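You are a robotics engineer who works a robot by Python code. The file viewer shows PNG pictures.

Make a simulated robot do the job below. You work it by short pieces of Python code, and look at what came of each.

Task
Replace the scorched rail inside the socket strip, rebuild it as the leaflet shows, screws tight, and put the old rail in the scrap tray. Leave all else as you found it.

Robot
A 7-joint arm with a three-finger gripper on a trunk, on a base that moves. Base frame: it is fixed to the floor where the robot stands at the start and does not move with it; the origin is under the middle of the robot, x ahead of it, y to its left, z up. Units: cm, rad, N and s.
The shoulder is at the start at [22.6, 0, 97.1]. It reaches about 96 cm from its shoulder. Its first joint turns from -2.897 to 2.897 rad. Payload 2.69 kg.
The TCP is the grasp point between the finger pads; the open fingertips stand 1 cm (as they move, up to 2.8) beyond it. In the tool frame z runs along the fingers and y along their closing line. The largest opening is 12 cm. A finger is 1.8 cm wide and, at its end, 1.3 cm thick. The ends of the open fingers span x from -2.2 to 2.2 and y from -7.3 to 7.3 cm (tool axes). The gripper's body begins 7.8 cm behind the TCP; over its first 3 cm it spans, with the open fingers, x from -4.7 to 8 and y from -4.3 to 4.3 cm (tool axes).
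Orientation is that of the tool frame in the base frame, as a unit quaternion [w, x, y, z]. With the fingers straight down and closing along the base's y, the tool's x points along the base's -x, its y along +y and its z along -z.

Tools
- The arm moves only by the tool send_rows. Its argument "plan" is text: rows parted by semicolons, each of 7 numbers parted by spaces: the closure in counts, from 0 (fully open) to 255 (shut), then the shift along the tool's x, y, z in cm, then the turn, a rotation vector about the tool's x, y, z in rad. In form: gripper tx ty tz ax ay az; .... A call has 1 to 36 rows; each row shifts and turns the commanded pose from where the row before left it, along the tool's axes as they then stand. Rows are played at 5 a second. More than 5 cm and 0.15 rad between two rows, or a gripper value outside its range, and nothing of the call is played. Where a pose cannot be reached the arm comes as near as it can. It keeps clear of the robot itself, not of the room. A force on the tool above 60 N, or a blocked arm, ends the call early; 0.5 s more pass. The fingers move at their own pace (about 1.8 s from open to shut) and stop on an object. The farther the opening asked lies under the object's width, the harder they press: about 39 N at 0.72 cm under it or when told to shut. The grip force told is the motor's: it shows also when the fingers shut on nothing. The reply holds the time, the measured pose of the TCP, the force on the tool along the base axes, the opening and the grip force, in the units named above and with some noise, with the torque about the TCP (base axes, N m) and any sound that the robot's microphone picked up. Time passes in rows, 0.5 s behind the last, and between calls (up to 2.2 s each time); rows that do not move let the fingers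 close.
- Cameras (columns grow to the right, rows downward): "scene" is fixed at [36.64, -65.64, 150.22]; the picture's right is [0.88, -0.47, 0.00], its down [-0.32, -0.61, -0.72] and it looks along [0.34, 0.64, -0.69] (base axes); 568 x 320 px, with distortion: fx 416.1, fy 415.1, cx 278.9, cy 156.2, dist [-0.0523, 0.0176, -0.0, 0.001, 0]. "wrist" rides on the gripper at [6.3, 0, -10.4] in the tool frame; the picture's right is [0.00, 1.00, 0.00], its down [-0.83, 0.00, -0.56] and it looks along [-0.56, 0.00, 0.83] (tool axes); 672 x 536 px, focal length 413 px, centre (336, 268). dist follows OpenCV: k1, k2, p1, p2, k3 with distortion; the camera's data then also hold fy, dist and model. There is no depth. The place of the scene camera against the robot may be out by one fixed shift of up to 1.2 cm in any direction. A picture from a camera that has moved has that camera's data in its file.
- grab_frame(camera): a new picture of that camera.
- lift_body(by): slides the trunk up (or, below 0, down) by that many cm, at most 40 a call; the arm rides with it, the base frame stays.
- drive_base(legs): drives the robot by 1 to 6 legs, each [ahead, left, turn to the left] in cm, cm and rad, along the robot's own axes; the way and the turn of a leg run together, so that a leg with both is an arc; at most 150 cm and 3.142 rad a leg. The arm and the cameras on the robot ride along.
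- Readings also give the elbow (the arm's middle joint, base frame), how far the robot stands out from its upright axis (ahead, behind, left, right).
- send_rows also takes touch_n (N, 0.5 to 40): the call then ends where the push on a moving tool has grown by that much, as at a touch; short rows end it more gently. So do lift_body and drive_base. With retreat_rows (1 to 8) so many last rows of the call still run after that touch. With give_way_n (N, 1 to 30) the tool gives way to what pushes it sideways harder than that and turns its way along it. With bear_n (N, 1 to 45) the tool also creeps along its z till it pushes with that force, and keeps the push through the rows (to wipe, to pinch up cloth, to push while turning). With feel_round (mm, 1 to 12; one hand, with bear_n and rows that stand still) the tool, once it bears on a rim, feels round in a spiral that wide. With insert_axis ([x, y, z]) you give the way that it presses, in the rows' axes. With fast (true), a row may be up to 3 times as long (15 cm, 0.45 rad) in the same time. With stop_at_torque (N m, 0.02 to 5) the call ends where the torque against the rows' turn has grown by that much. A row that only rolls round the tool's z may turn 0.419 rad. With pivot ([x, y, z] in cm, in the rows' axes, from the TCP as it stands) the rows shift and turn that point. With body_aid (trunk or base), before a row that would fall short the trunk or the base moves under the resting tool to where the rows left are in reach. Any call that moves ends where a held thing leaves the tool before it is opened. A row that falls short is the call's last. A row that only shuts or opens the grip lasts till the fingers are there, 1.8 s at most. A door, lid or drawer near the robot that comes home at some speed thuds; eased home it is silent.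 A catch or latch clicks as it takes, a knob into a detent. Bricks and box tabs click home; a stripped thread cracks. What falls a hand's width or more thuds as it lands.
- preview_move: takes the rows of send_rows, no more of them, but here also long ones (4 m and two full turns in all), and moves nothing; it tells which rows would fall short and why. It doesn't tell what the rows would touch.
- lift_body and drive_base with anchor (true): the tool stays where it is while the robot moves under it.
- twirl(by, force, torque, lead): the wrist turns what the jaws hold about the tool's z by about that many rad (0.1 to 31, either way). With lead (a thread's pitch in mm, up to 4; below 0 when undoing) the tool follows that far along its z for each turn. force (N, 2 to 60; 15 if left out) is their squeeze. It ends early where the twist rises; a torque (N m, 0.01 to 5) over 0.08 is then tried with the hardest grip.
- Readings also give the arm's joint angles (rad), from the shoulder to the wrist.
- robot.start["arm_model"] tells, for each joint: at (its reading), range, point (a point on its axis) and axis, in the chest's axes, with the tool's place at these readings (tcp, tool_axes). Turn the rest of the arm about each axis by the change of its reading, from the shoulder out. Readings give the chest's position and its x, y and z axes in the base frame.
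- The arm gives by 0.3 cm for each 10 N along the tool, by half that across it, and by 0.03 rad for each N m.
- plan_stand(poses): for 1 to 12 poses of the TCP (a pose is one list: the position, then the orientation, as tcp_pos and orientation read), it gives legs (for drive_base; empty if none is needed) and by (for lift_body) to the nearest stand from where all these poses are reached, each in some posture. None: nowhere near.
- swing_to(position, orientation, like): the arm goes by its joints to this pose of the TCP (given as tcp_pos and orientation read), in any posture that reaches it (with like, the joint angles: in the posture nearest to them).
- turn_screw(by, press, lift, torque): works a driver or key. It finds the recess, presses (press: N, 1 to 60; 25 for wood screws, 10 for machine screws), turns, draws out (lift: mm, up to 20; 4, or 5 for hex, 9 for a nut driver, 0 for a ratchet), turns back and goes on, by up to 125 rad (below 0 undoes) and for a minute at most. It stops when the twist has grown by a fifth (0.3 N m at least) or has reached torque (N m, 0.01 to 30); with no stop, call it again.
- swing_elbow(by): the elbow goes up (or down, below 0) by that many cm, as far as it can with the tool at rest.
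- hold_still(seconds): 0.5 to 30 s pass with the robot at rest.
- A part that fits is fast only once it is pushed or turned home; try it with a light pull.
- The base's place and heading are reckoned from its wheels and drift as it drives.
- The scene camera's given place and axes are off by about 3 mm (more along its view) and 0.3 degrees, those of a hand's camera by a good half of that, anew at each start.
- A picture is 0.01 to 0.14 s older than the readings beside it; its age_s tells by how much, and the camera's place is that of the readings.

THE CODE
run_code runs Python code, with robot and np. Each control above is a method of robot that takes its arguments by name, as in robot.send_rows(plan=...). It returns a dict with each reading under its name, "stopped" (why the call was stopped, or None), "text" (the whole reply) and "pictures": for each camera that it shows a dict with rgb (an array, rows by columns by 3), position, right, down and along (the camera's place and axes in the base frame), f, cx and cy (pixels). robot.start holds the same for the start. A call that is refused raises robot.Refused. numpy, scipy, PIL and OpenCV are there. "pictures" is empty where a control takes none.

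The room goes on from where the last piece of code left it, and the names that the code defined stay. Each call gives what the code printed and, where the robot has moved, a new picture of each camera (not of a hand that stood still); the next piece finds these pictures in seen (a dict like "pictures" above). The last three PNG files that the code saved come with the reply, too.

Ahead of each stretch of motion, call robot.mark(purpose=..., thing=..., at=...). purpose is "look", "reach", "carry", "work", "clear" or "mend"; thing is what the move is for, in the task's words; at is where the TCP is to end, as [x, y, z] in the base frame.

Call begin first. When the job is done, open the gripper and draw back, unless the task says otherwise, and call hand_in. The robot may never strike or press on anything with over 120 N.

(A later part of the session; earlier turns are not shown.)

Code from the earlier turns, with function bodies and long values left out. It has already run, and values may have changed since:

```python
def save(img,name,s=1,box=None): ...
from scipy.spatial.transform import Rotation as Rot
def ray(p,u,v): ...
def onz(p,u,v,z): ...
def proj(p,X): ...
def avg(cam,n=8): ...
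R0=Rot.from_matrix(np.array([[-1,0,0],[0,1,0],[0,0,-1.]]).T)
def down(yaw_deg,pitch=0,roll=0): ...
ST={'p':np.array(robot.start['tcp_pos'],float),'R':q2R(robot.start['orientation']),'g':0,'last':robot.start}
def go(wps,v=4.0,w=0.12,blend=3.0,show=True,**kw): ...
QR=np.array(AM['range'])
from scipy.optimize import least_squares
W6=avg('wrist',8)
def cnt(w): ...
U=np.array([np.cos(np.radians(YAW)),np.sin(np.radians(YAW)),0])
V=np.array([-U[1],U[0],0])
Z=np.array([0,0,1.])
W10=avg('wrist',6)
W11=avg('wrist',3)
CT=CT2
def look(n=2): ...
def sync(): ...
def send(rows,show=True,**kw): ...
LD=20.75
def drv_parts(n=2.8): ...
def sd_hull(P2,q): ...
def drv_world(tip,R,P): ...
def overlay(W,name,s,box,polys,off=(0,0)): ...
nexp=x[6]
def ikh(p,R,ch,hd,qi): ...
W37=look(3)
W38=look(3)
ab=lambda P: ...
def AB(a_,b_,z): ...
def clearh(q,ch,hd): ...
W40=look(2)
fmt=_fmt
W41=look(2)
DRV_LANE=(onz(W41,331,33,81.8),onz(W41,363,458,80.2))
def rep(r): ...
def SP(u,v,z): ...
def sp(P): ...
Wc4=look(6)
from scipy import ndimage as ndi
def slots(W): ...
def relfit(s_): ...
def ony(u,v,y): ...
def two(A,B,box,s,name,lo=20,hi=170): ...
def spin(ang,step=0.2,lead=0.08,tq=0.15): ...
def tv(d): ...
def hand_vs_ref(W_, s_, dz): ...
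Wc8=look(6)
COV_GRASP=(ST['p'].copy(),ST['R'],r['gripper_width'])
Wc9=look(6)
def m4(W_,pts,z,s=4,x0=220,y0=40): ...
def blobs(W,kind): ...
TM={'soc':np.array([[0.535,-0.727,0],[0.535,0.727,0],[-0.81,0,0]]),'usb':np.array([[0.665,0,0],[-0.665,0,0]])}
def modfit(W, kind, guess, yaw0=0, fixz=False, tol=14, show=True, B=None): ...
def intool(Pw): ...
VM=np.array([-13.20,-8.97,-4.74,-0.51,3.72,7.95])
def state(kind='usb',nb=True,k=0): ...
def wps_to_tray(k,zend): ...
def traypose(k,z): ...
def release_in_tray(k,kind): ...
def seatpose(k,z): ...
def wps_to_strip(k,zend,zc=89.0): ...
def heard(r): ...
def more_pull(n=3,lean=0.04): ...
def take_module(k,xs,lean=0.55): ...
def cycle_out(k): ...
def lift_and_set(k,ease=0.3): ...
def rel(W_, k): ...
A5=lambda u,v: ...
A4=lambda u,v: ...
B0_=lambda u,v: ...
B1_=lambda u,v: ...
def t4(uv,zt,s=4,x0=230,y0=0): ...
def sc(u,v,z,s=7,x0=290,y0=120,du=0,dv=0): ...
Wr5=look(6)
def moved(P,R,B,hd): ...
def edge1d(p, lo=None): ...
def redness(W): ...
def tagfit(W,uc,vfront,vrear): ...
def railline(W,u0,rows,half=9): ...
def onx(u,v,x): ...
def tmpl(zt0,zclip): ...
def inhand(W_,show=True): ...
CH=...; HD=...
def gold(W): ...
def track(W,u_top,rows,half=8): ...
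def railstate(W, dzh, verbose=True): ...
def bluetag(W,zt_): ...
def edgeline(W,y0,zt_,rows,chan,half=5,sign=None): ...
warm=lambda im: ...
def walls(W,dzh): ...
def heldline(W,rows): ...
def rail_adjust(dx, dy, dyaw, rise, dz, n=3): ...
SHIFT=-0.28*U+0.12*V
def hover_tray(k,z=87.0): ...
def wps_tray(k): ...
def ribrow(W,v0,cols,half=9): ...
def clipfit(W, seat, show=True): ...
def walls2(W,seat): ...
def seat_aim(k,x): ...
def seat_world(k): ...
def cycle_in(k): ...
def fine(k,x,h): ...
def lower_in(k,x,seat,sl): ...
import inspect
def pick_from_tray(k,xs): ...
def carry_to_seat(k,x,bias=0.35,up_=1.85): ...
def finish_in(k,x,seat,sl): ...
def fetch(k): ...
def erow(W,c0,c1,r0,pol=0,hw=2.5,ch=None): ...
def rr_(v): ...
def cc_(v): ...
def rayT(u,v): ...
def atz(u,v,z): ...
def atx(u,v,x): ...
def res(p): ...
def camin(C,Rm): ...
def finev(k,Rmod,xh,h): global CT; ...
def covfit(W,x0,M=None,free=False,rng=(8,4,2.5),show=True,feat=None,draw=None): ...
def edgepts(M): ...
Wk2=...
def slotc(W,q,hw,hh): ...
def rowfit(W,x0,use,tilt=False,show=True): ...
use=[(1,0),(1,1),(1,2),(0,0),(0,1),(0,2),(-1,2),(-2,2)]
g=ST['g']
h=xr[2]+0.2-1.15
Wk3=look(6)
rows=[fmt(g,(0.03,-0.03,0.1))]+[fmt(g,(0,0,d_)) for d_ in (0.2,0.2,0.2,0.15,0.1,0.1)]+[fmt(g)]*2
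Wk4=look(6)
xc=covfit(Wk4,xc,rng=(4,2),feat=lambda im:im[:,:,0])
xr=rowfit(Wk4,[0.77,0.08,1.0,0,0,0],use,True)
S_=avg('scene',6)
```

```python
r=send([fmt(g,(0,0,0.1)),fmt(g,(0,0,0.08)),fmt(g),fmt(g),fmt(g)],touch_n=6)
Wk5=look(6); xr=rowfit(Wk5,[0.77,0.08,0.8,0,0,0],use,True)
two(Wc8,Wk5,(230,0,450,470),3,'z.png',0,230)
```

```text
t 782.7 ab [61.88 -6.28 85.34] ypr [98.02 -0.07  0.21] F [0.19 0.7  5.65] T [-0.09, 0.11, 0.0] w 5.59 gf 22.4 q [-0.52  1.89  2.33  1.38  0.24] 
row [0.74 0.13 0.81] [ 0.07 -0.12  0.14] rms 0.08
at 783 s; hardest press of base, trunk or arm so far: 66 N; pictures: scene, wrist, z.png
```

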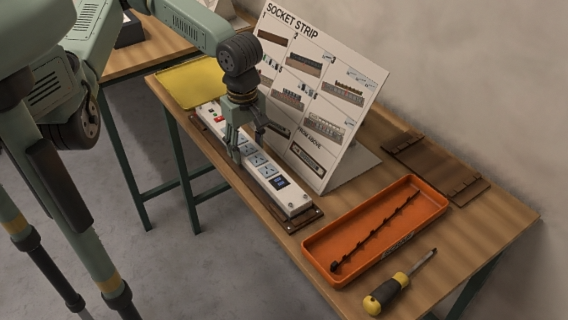

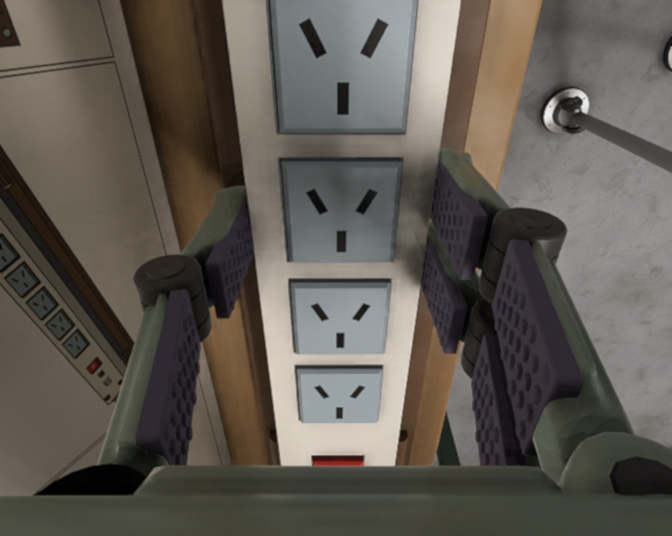

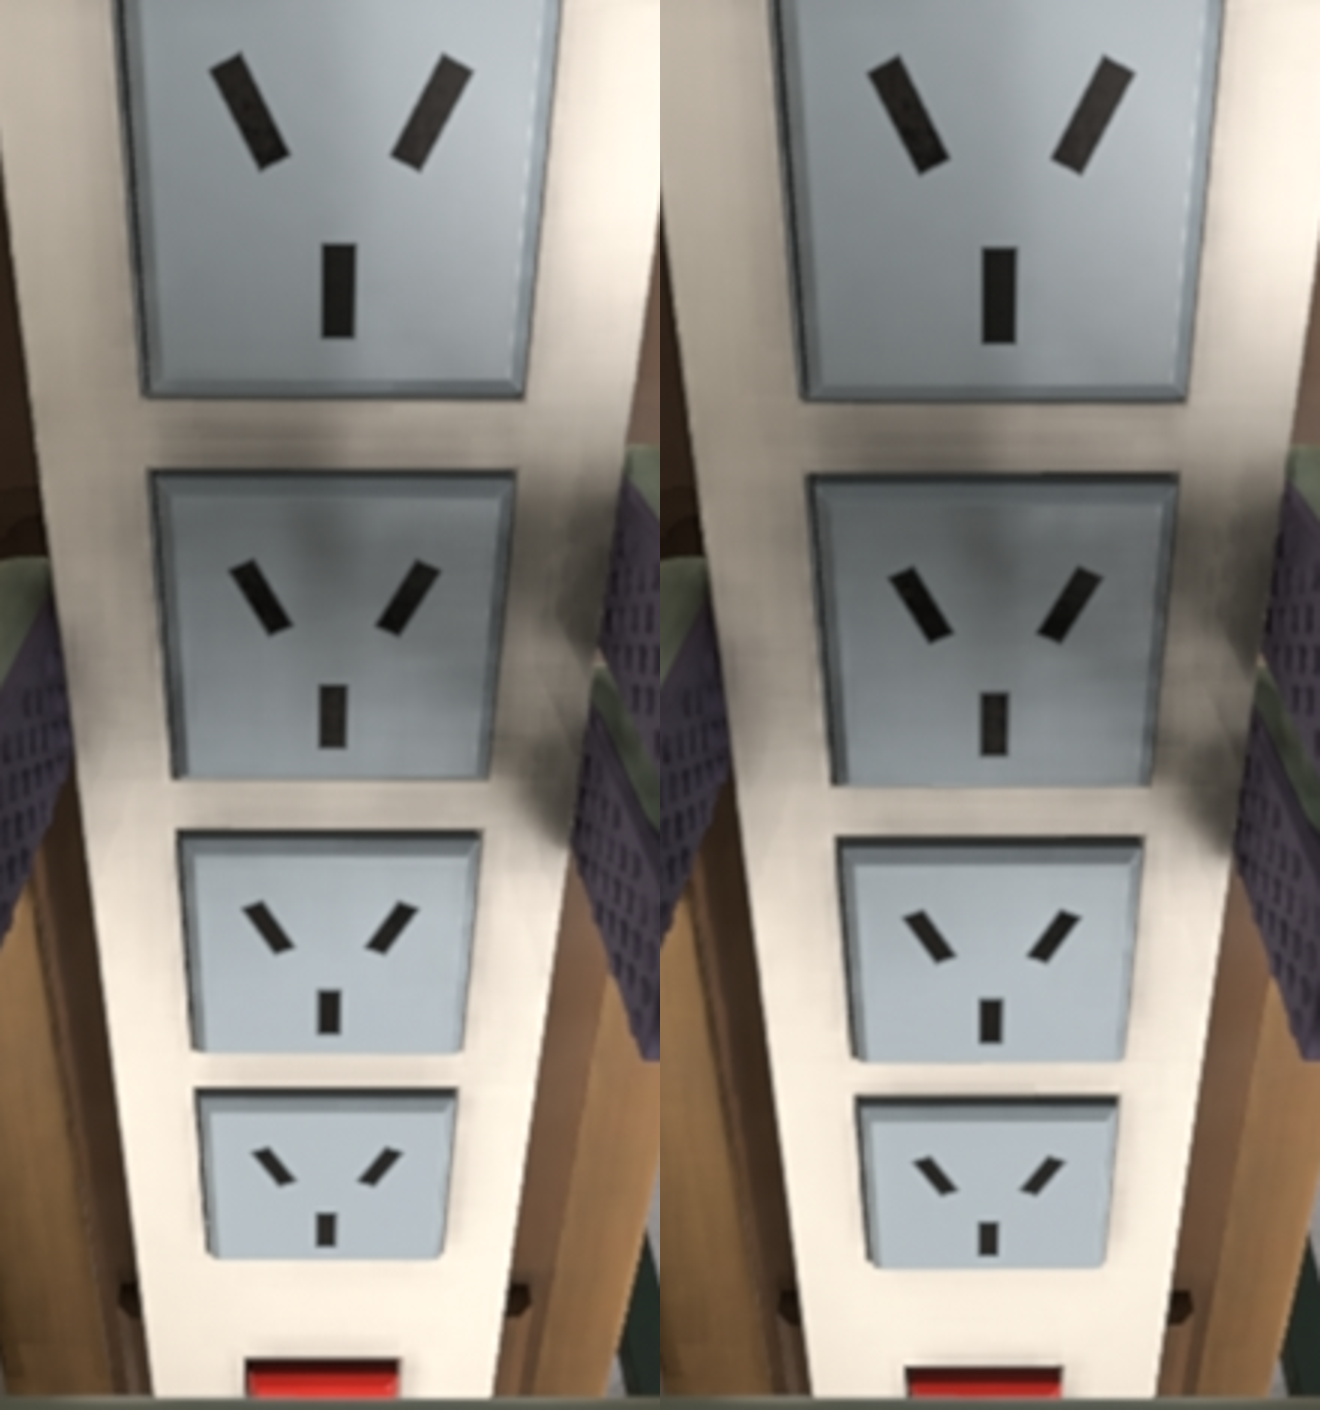

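```python
STRIP3=ST['p']+ST['R'].apply(xr[:3]); print('socket3',STRIP3,ab(STRIP3),(ST['R']*Rot.from_rotvec([0,0,xr[5]])*R0.inv()).as_euler('ZYX',degrees=True))
```

```text
socket3 [62.15  0.89 84.53] [61.76 -7.02 84.53] [97.88 -0.07  0.21]
at 783 s; hardest press of base, trunk or arm so far: 66 N; pictures: none, as the robot has not moved
```

```python
import linecache
ks=sorted([k for k in linecache.cache if k.startswith('code')],key=lambda s:int(s[4:]) if s[4:].isdigit() else -1)
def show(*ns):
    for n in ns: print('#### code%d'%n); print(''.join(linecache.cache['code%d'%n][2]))
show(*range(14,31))
```

```text
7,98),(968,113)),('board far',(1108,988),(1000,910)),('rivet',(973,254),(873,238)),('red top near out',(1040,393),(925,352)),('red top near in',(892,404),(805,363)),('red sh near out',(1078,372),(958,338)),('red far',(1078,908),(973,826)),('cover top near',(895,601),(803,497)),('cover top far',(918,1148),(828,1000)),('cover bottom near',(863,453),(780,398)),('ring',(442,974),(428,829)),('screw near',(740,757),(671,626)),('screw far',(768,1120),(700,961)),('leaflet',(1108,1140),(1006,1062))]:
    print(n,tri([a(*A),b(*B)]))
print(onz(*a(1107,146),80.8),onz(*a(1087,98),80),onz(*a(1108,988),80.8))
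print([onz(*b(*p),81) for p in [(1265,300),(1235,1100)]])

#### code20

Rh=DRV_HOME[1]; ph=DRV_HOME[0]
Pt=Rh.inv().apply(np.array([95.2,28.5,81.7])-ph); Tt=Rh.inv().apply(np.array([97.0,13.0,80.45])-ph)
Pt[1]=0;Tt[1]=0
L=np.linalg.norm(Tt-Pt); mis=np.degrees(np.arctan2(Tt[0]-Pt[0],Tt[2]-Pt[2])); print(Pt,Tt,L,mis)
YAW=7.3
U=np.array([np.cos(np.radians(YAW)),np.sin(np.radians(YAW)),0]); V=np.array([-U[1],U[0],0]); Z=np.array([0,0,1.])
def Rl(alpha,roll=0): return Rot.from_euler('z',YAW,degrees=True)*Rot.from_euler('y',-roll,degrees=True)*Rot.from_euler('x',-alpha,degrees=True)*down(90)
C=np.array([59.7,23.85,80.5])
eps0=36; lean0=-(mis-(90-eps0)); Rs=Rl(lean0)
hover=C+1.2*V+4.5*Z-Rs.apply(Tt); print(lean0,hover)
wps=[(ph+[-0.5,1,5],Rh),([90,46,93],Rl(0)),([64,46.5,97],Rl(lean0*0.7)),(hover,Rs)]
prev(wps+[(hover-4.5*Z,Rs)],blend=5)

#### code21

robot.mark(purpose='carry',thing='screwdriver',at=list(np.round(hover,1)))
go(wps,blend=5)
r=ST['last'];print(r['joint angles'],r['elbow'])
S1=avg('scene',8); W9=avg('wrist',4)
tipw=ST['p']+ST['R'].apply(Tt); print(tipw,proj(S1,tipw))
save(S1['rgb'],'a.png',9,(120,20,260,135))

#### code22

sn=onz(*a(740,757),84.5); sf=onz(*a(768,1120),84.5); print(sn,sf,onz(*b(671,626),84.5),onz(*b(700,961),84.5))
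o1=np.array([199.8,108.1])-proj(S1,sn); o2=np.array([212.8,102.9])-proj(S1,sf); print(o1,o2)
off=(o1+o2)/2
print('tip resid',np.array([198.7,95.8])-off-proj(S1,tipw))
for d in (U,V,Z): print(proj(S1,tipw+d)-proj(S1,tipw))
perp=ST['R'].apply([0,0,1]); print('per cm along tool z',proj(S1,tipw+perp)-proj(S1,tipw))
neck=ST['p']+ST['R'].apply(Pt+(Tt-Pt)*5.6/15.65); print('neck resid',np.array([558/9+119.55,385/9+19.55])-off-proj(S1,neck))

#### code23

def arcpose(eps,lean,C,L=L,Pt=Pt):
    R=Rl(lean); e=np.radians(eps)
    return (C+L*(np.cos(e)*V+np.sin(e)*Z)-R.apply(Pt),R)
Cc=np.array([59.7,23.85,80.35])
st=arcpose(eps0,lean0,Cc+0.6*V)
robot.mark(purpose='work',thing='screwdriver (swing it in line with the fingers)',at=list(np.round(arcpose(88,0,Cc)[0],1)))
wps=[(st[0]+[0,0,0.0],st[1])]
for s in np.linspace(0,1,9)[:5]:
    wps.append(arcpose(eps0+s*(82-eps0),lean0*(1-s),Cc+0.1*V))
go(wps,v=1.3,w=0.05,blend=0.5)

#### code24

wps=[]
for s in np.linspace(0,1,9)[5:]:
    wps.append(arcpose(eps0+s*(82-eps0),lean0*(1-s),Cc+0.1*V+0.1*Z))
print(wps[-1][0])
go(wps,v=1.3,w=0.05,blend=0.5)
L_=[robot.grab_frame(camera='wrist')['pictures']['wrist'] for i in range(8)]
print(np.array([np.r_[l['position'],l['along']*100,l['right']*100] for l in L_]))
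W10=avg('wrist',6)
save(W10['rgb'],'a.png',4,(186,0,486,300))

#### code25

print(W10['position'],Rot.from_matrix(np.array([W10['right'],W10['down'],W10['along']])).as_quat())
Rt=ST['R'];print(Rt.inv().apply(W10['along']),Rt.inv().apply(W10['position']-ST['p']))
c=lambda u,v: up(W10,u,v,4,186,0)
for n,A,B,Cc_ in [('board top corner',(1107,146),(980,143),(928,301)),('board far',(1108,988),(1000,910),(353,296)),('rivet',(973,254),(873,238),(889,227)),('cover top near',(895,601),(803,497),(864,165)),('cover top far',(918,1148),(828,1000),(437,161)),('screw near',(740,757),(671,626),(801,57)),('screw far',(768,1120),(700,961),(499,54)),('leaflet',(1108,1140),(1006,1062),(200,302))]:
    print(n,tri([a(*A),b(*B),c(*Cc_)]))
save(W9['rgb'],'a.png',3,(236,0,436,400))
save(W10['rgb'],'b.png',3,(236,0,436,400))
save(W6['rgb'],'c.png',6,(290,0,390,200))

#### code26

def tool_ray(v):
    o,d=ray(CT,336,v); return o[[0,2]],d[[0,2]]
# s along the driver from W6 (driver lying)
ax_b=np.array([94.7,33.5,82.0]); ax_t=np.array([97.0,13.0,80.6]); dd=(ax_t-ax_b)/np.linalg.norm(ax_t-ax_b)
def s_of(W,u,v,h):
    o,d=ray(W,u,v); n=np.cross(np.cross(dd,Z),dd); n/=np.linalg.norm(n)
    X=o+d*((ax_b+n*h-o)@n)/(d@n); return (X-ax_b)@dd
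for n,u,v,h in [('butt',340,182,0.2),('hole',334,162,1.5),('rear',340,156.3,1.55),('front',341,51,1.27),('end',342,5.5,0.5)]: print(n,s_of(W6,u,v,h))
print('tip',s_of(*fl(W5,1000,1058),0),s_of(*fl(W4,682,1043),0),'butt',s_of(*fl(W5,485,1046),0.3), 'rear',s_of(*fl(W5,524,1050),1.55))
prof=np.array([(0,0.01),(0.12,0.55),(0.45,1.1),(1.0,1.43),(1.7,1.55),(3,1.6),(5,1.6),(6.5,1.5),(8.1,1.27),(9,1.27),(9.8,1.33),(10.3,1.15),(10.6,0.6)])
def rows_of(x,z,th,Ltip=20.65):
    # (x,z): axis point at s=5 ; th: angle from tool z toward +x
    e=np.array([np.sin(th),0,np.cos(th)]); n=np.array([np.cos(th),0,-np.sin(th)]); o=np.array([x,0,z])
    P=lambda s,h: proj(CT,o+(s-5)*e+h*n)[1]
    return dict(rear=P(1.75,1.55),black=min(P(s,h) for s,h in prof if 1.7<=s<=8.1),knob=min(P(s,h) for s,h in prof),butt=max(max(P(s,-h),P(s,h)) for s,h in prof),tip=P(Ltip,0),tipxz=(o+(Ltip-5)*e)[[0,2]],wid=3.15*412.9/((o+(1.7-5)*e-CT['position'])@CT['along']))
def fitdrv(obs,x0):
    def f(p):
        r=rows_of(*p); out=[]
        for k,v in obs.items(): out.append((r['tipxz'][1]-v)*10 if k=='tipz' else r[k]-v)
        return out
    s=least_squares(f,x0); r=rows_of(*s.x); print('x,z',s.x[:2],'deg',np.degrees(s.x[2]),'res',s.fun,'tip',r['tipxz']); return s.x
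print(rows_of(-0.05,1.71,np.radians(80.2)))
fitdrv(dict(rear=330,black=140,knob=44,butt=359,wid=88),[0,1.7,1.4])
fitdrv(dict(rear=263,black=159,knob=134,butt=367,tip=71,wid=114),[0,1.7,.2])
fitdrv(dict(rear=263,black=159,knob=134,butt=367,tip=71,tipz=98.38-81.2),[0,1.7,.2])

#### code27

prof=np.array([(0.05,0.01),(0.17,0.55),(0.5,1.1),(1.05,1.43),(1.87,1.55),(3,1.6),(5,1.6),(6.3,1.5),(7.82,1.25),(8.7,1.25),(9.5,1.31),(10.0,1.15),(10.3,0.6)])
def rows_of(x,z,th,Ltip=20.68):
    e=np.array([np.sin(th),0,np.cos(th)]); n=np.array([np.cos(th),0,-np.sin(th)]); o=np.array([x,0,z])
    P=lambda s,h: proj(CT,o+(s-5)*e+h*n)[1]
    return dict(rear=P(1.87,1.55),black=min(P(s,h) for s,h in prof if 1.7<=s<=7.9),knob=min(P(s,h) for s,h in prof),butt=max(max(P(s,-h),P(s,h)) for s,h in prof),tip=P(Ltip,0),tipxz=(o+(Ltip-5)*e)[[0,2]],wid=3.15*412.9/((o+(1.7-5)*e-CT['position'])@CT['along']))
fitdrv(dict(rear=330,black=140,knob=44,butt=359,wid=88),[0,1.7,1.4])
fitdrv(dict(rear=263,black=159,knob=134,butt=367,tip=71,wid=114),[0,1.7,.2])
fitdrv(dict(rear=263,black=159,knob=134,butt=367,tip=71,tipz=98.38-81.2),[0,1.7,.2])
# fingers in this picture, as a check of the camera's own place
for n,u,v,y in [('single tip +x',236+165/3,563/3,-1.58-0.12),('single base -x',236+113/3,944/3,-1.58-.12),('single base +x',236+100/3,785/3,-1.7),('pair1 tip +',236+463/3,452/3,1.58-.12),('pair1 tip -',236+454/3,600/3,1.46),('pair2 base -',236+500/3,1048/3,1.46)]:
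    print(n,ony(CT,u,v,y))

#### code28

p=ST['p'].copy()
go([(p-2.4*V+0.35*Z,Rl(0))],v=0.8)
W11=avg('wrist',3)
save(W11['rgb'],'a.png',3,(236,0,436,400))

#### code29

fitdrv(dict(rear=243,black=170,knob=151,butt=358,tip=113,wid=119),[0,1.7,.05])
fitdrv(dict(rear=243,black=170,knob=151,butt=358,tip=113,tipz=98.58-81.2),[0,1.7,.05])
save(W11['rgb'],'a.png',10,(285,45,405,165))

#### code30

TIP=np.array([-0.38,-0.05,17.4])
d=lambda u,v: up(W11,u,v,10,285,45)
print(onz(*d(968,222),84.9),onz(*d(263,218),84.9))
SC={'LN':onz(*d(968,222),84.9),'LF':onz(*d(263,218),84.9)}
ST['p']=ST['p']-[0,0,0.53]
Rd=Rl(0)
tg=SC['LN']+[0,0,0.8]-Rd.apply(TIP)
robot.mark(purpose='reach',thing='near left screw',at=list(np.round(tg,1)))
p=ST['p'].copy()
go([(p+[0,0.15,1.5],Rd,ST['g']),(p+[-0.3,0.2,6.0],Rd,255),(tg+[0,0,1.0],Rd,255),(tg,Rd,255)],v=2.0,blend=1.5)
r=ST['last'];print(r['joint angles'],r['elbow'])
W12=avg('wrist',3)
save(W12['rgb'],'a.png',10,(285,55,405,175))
at 783 s; hardest press of base, trunk or arm so far: 66 N; pictures: none, as the robot has not moved
```

```python
two(W40,W41,(0,0,672,536),1.3,'z.png',0,230)
two(W11,W37,(186,0,486,470),2.4,'z2.png',0,230)
two(W6,W10,(186,0,486,470),2.4,'z3.png',0,230)
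```

```text
at 783 s; hardest press of base, trunk or arm so far: 66 N; pictures: z.png, z2.png, z3.png
```

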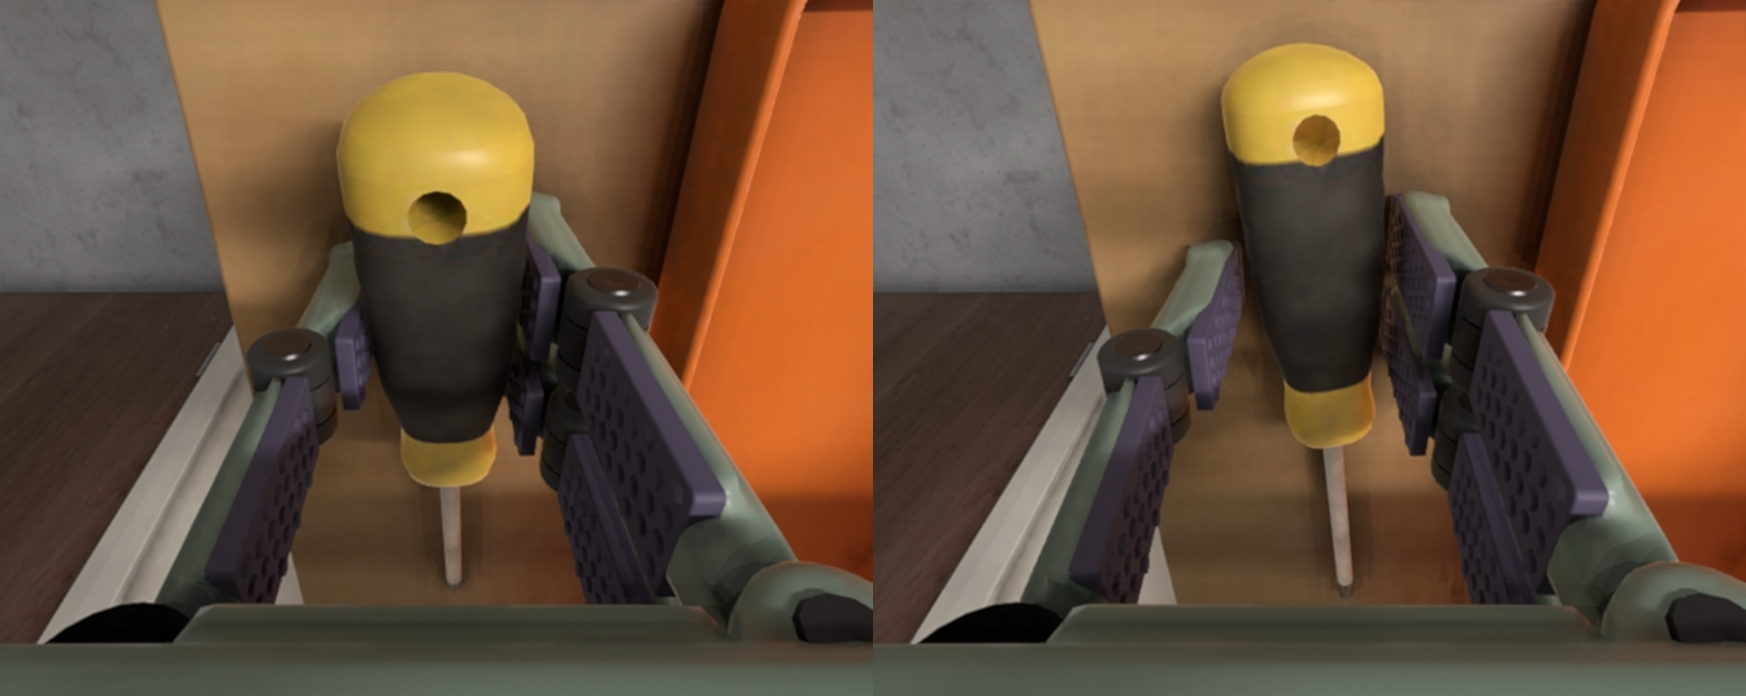

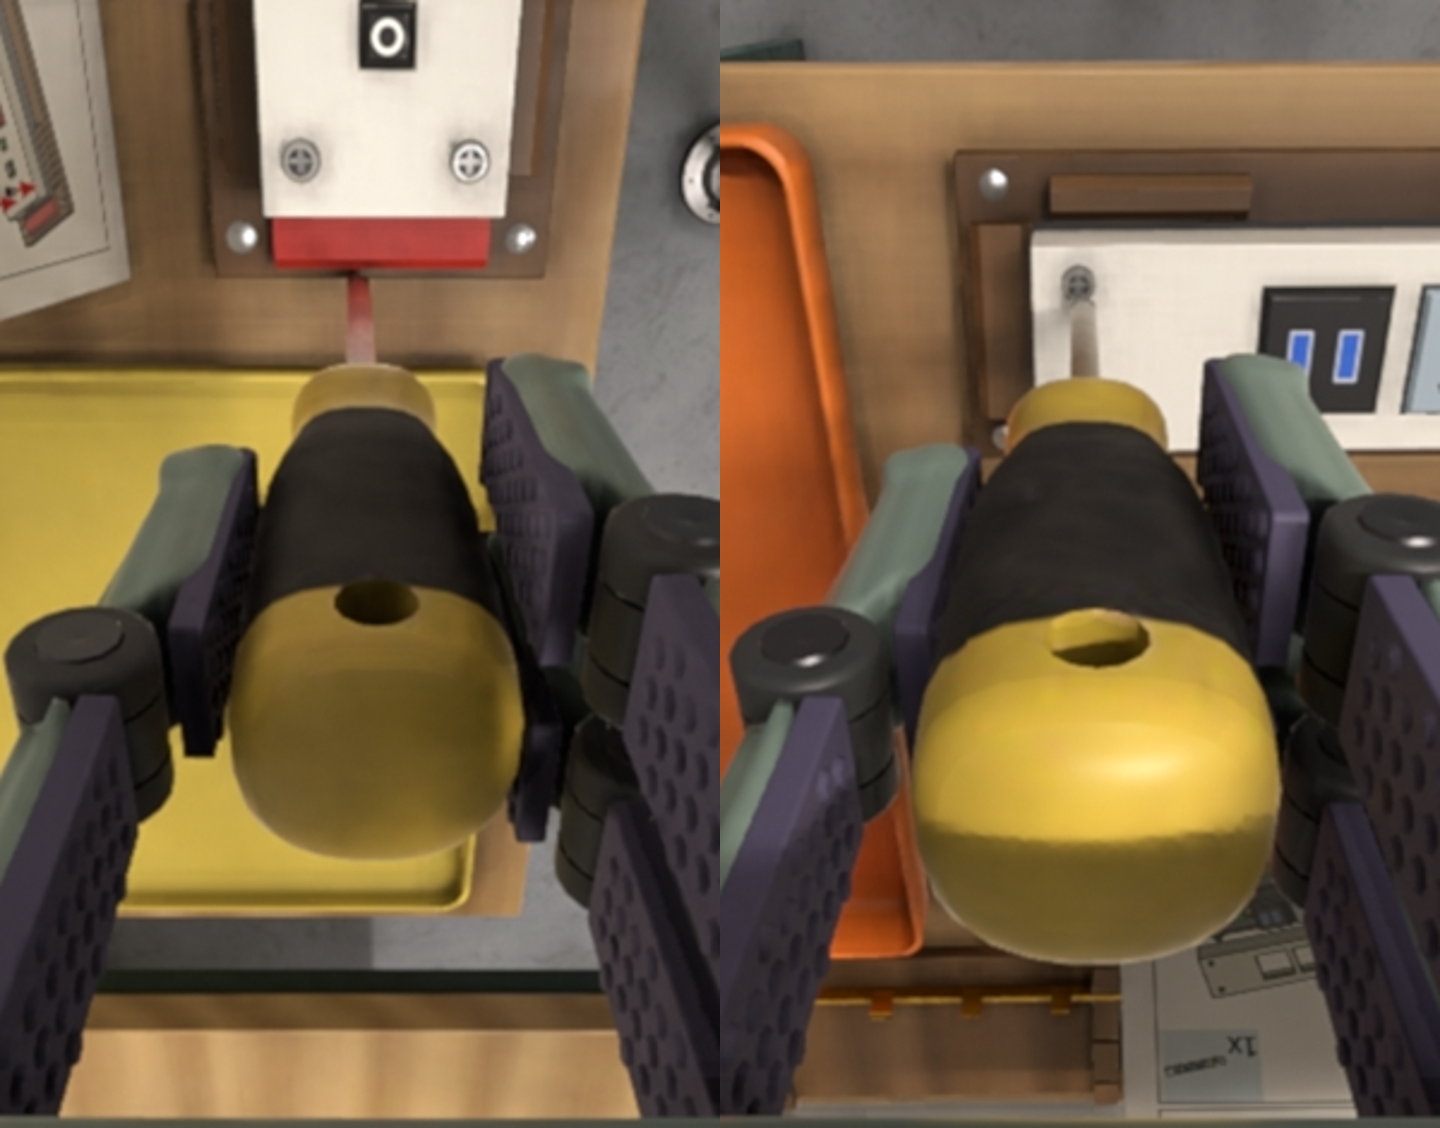

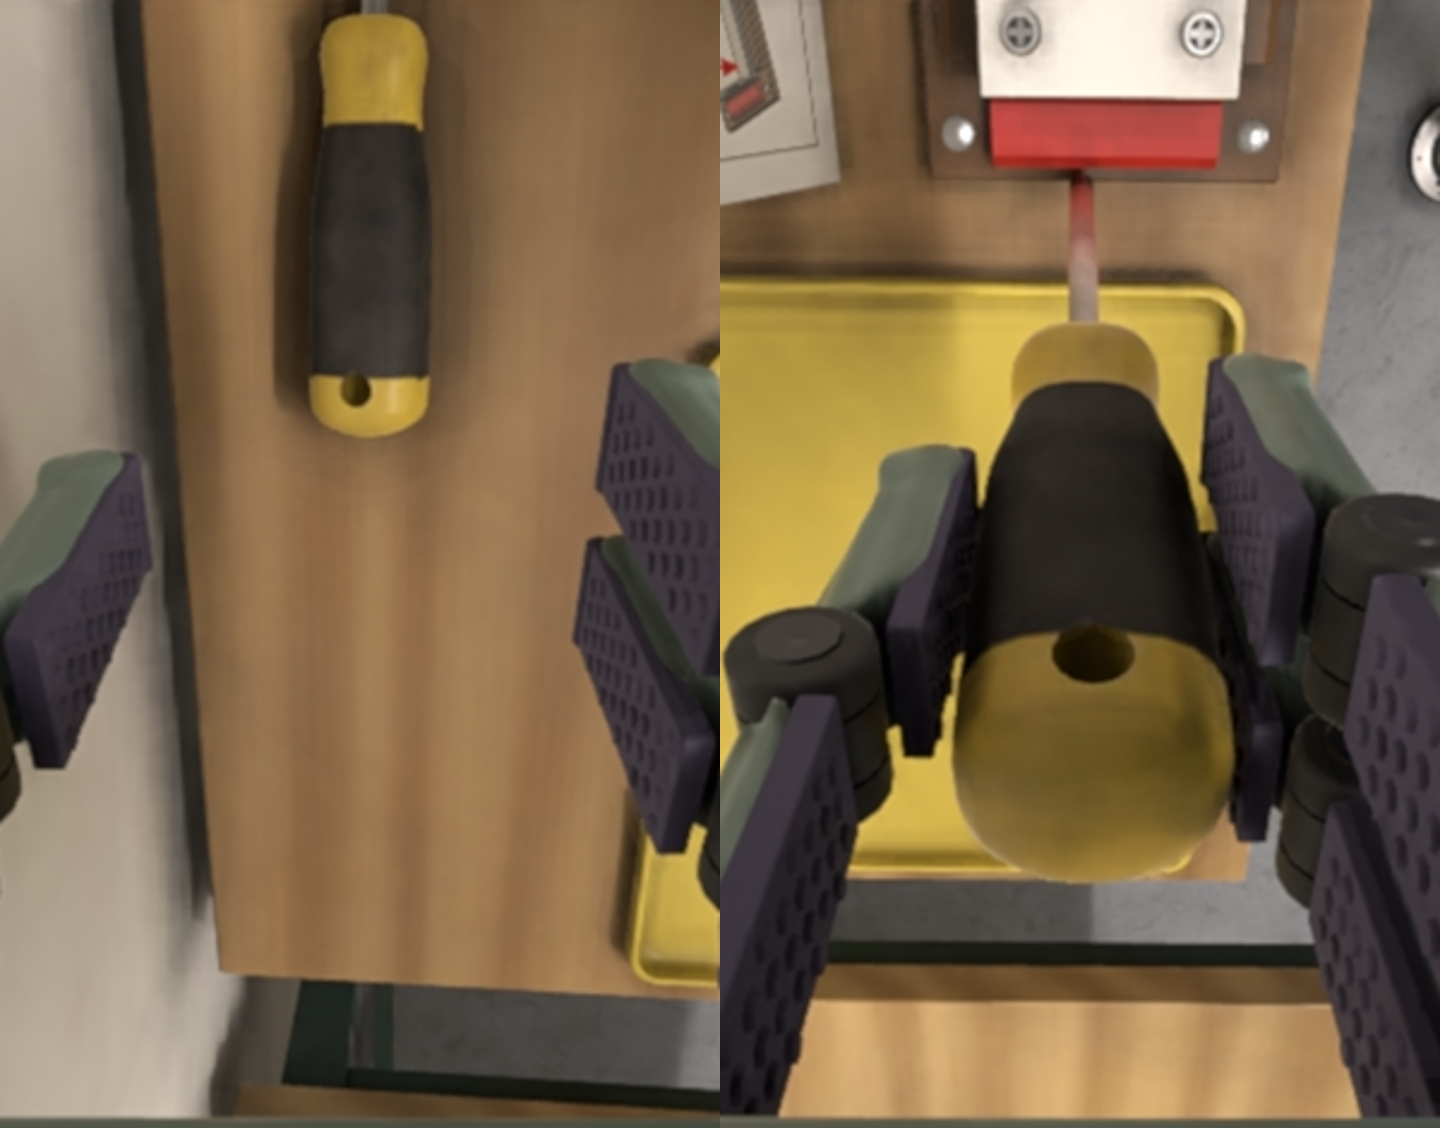

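```python
def crop(W,box,s,name,lo=0,hi=200):
    save(np.clip((W['rgb']-lo)/(hi-lo),0,1)**0.8*255,name,s,box)
crop(W37,(180,30,400,230),5,'z.png')
crop(W38,(180,30,400,230),5,'z2.png')
for n in ['W30','W31','W36','W37','W38','W39','W42','Wm0','Wm1','Wr0','Wr1','Wr2','Wr3','Wr4','Wr5','Wr6','Wn8','Wn9','Wn10','Wn11','Wn12']:
    W=globals()[n]; X=SP(0,-22.5,81.5); print(n,np.round(ab(W['position']),1),np.round(proj(W,X)))
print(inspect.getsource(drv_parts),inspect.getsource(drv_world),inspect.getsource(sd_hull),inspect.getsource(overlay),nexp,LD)
```

```text
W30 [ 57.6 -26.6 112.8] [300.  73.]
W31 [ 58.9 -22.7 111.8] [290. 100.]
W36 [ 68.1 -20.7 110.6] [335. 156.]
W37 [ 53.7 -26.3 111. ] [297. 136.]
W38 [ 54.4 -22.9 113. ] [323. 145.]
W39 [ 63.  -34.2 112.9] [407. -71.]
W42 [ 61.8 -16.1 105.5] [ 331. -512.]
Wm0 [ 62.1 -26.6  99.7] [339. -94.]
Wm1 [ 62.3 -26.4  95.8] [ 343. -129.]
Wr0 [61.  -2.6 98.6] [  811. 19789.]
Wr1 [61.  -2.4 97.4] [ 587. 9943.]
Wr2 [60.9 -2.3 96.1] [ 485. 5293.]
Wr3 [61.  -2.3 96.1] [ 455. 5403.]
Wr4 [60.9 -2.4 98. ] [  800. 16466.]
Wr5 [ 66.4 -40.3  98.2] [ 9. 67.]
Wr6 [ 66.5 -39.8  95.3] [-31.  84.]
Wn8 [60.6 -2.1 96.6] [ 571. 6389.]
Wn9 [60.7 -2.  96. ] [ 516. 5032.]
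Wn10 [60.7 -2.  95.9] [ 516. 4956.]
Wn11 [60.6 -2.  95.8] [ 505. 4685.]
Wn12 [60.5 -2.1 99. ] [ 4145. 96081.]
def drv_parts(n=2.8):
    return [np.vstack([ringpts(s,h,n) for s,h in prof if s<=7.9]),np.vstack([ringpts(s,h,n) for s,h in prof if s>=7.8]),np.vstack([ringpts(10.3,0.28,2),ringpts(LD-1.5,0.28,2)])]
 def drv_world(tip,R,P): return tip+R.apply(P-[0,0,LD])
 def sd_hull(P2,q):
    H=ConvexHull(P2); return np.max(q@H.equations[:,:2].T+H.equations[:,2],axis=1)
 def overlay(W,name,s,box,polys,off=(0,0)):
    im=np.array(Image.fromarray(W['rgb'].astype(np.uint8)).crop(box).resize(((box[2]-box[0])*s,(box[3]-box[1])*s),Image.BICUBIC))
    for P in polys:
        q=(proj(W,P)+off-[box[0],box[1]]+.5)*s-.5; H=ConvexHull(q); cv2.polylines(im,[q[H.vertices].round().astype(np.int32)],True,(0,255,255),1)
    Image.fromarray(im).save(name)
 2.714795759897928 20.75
at 783 s; hardest press of base, trunk or arm so far: 66 N; pictures: z.png, z2.png
```

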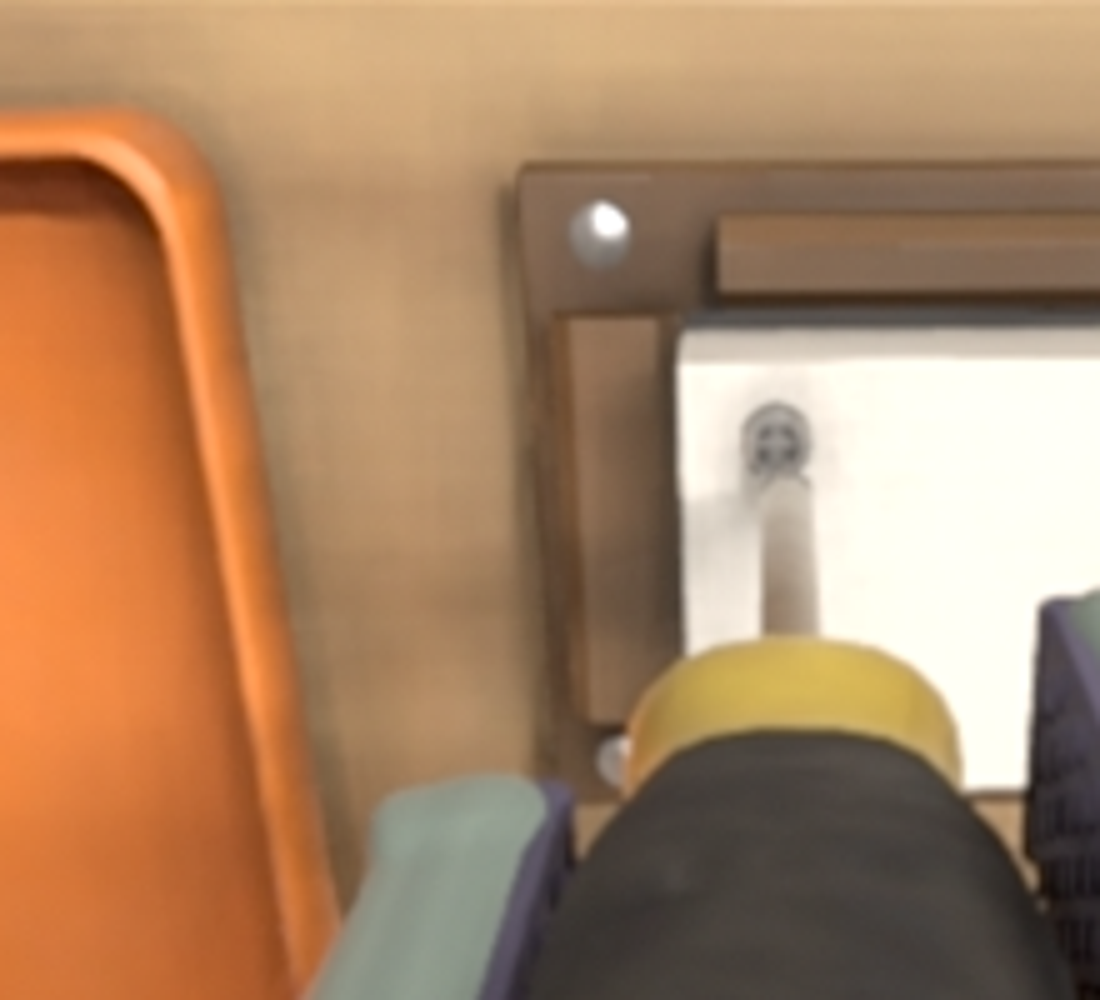

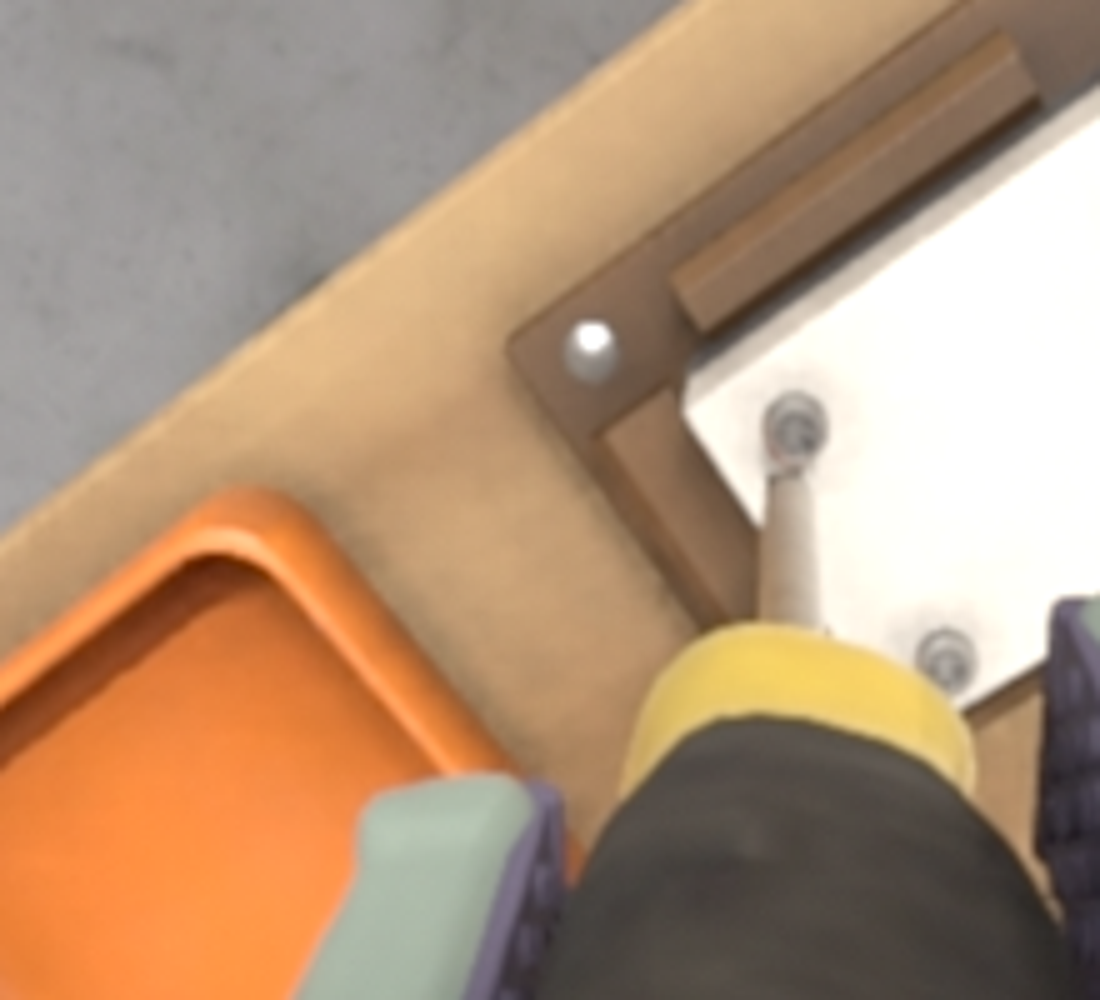

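```python
pq=lambda u,v:(180+(u+.5)/5-.5,30+(v+.5)/5-.5)
for W,nm,pts in ((W37,'W37',[('screw',777,438,84.25),('board corner',521,166,80.8),('board far',552,780,80.8),('block outer near',553,316,81.7),('block outer far',580,720,81.7),('rim',205,420,83),('rim',290,900,83),('rim foot',262,430,80),('cover corner',678,360,84.28)]),(W38,'W38',[('screw',795,428,84.6),('board corner',508,348,80.8),('block outer near',593,437,81.7),('rim',350,620,83),('cover corner',684,408,84.28)])):
    s0=None
    for n,u,v,z in pts:
        P=ab(onz(W,*pq(u,v),z)); s0=P if s0 is None else s0; print(nm,n,P,P-s0)
print(ab(SP(-1.79,-19.76,84.25)),ab(SP(-1.79,-19.76,84.25)+SHIFT), sp(COV_GRASP[0]), sp(STRIP3), sp(STRIP3-SHIFT), VM)
Wr5_=Wr5; crop(Wr5,(0,0,336,268),4,'z.png')
```

```text
W37 screw [ 60.19 -26.25  84.25] [0. 0. 0.]
W37 board corner [ 57.55 -29.6   80.8 ] [-2.64 -3.36 -3.45]
W37 board far [ 66.15 -29.74  80.8 ] [ 5.96 -3.5  -3.45]
W37 block outer near [ 59.23 -29.21  81.7 ] [-0.96 -2.96 -2.55]
W37 block outer far [ 64.84 -29.17  81.7 ] [ 4.65 -2.92 -2.55]
W37 rim [ 60.24 -33.7   83.  ] [ 0.05 -7.45 -1.25]
W37 rim [ 67.12 -33.52  83.  ] [ 6.93 -7.27 -1.25]
W37 rim foot [ 61.09 -33.68  80.  ] [ 0.9  -7.44 -4.25]
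W37 cover corner [ 59.25 -27.46  84.28] [-0.94 -1.21  0.03]
W38 screw [ 60.3 -26.3  84.6] [0. 0. 0.]
W38 board corner [ 57.81 -29.66  80.8 ] [-2.49 -3.36 -3.8 ]
W38 block outer near [ 59.38 -29.18  81.7 ] [-0.92 -2.88 -2.9 ]
W38 rim [ 59.31 -33.45  83.  ] [-0.99 -7.15 -1.6 ]
W38 cover corner [ 59.34 -27.43  84.28] [-0.96 -1.13 -0.32]
[ 60.3  -26.18  84.25] [ 60.02 -26.06  84.25] [ 0.13  0.1  85.48] [-0.14 -0.62 84.53] [ 0.14 -0.74 84.53] [-13.2   -8.97  -4.74  -0.51   3.72   7.95]
at 783 s; hardest press of base, trunk or arm so far: 66 N; pictures: z.png
```

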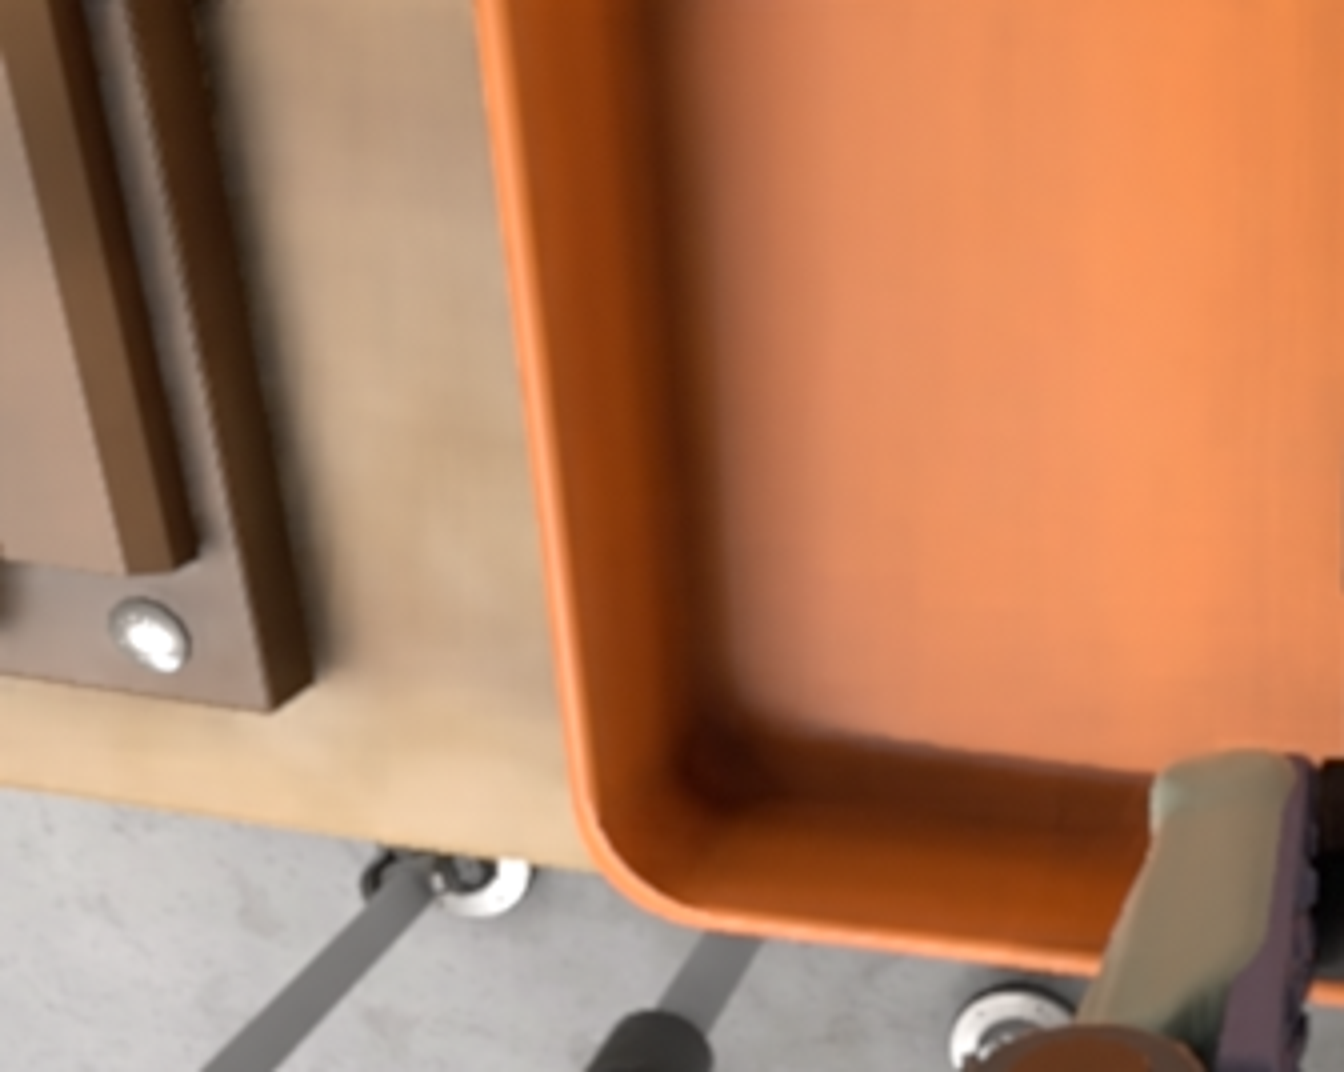

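```python
o1,d1=ray(Wr5,505/4,300/4); o2,d2=ray(W37,*pq(215,420))
# rim height from two views (both taken as looking at a line along U)
A=np.array([[d1@V,-(d2@V)],[d1[2],-d2[2]]]); t=np.linalg.solve(A,[(o2-o1)@V,o2[2]-o1[2]]); print('rim',ab(o1+t[0]*d1),ab(o2+t[1]*d2))
Bu,Ti=DRV_LANE[0]+SHIFT,DRV_LANE[1]+SHIFT; dv=(Ti-Bu)/np.linalg.norm(Ti-Bu); ydr=np.degrees(np.arctan2(dv[1],dv[0])); print(ydr,np.linalg.norm(Ti-Bu))
Pg=Bu+3.3*dv; Pg[2]=83.05; print(ab(Pg))
def Rlean(l): return Rot.from_rotvec(-np.radians(l)*U)*down(97.3)   # wrist toward +V
print(Rlean(40).apply([0,0,1])@V, Rlean(40).apply([1,0,0])@V)
Cf=AB(61.8,-29.65,80.35); Pp=np.array([0,0.09,1.45]); Lp_=17.4
def arc2(eps,l,C=None): 
    C=Cf if C is None else C; R=Rlean(l); e=np.radians(eps); return (C+Lp_*(-np.cos(e)*V+np.sin(e)*Z)-R.apply(Pp),R)
q=np.array(ST['last']['joint angles'])
for n,(p,R) in [('pick',(Pg,down(ydr))),('up',(Pg+[0,0,9],down(50))),('a48',arc2(48,43)),('a70',arc2(70,20)),('a90',arc2(90,0)),('RN -35',(AB(60,-26.1,103.5),down(-35))),('RN 100',(AB(60,-26.1,103.5),down(100))),('RN 235',(AB(60,-26.1,103.5),down(235))),('RF 7',(AB(64,-26.1,103.5),down(7))),('LN 7',(AB(59.5,13.5,103.5),down(7))),('LN 100',(AB(59.5,13.5,103.5),down(100))),('LN 235',(AB(59.5,13.5,103.5),down(235)))]:
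    if n.startswith(('RN -35','RF 7','LN 7')): q[6]=1.8
    if '235' in n: q[6]=-2.0
    q,e=ikh(p,R,CH,HD,q); print(n,ab(p),e,q,clearh(q,CH,HD))
print(QR)
```

```text
rim [ 62.86 -33.63  82.73] [ 60.3  -33.63  82.73]
12.117869129439805 20.793107513303568
[ 62.08 -50.11  83.05]
-0.6427876096865394 -0.7660444431189782
pick [ 62.08 -50.11  83.05] 0.0 [0.79 1.7  1.66 1.33 1.42 1.52 1.42] [23.6  20.43 26.65]
up [ 62.08 -50.11  92.05] 0.0 [0.81 1.85 1.62 1.27 1.29 1.61 0.8 ] [25.63 24.4  28.85]
a48 [ 61.89 -40.3   94.34] 0.0 [ 0.1   1.48  1.29  2.08  1.62  1.11 -0.14] [17.13 17.13 18.5 ]
a70 [ 61.89 -35.11  98.06] 0.0 [ 0.18  1.72  1.23  1.93  1.34  1.48 -0.13] [21.95 21.95 19.93]
a90 [ 61.89 -29.65  99.2 ] 0.0 [ 0.22  1.89  1.3   1.84  1.19  1.73 -0.09] [24.55 24.55 20.03]
RN -35 [ 60.  -26.1 103.5] 0.0 [0.12 1.94 1.19 1.9  1.09 1.79 2.21] [26.71 26.71 23.5 ]
RN 100 [ 60.  -26.1 103.5] 0.0 [ 0.12  1.94  1.19  1.9   1.09  1.78 -0.15] [26.78 26.78 23.5 ]
RN 235 [ 60.  -26.1 103.5] 0.0 [ 0.12  1.94  1.19  1.9   1.09  1.79 -2.5 ] [26.74 26.74 23.5 ]
RF 7 [ 64.  -26.1 103.5] 0.0 [0.13 1.94 1.24 1.79 1.12 1.79 1.59] [26.66 26.66 20.05]
LN 7 [ 59.5  13.5 103.5] 0.0 [-1.1   1.93  1.06  2.12  0.99  1.78  2.45] [49.06 32.45 24.29]
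LN 100 [ 59.5  13.5 103.5] 0.0 [-1.11  1.93  1.06  2.12  0.99  1.77  0.82] [49.09 32.45 24.29]
LN 235 [ 59.5  13.5 103.5] 0.0 [-1.1   1.93  1.06  2.12  0.99  1.78 -1.53] [49.07 32.45 24.29]
[[-2.86  2.86]
 [-1.15  2.16]
 [-2.57  2.57]
 [ 0.03  2.57]
 [-2.86  2.86]
 [-2.01  2.01]
 [-3.    3.  ]]
at 783 s; hardest press of base, trunk or arm so far: 66 N; pictures: none, as the robot has not moved
```

```python
robot.mark(purpose='clear',thing='cover of the socket strip',at=list(map(float,ST['p']+[0,0,4])))
r=send([fmt(cnt(6.4),(0,0,-0.1))],show=False); ST['g']=cnt(6.4)
p0=ST['p']
robot.mark(purpose='reach',thing='screwdriver',at=list(map(float,Pg)))
Rg=down(ydr); Ph=Pg-Rg.apply([0,0.09,0]); Ph[2]=87.0
w=[(np.r_[p0[:2],89.5],None,cnt(6.4)),(AB(61.8,-30,90.3),down(55),cnt(5.6)),(np.r_[Ph[:2],89.0],Rg,cnt(4.8)),(Ph,Rg,cnt(4.8))]
r=go(w,v=4.5,w=0.14,blend=2.2,show=False); sync(); rep(r)
Wq0=look(5); S_=avg('scene',6); save(S_['rgb'],'z.png',6,(180,85,335,245))
def Rdrv(ax,roll=0):
    z=ax/np.linalg.norm(ax); y=np.cross(z,[0,0,1.]); y/=np.linalg.norm(y); return Rot.from_matrix(np.array([np.cross(y,z),y,z]).T)*Rot.from_euler('z',roll)
overlay(Wq0,'z2.png',3,(186,0,486,470),[drv_world(Ti,Rdrv(dv),P) for P in drv_parts(nexp)])
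```

```text
t 787.2 ab [ 61.91 -50.15  86.94] ypr [11.98 -0.23  0.21] F [ 0.6  0.1 -0.4] T [-0.01, -0.02, -0.01] w 4.8 gf 0.1 q [0.8  1.74 1.32 1.58 1.42]
at 787 s; hardest press of base, trunk or arm so far: 66 N; pictures: scene, wrist, z.png, z2.png
```

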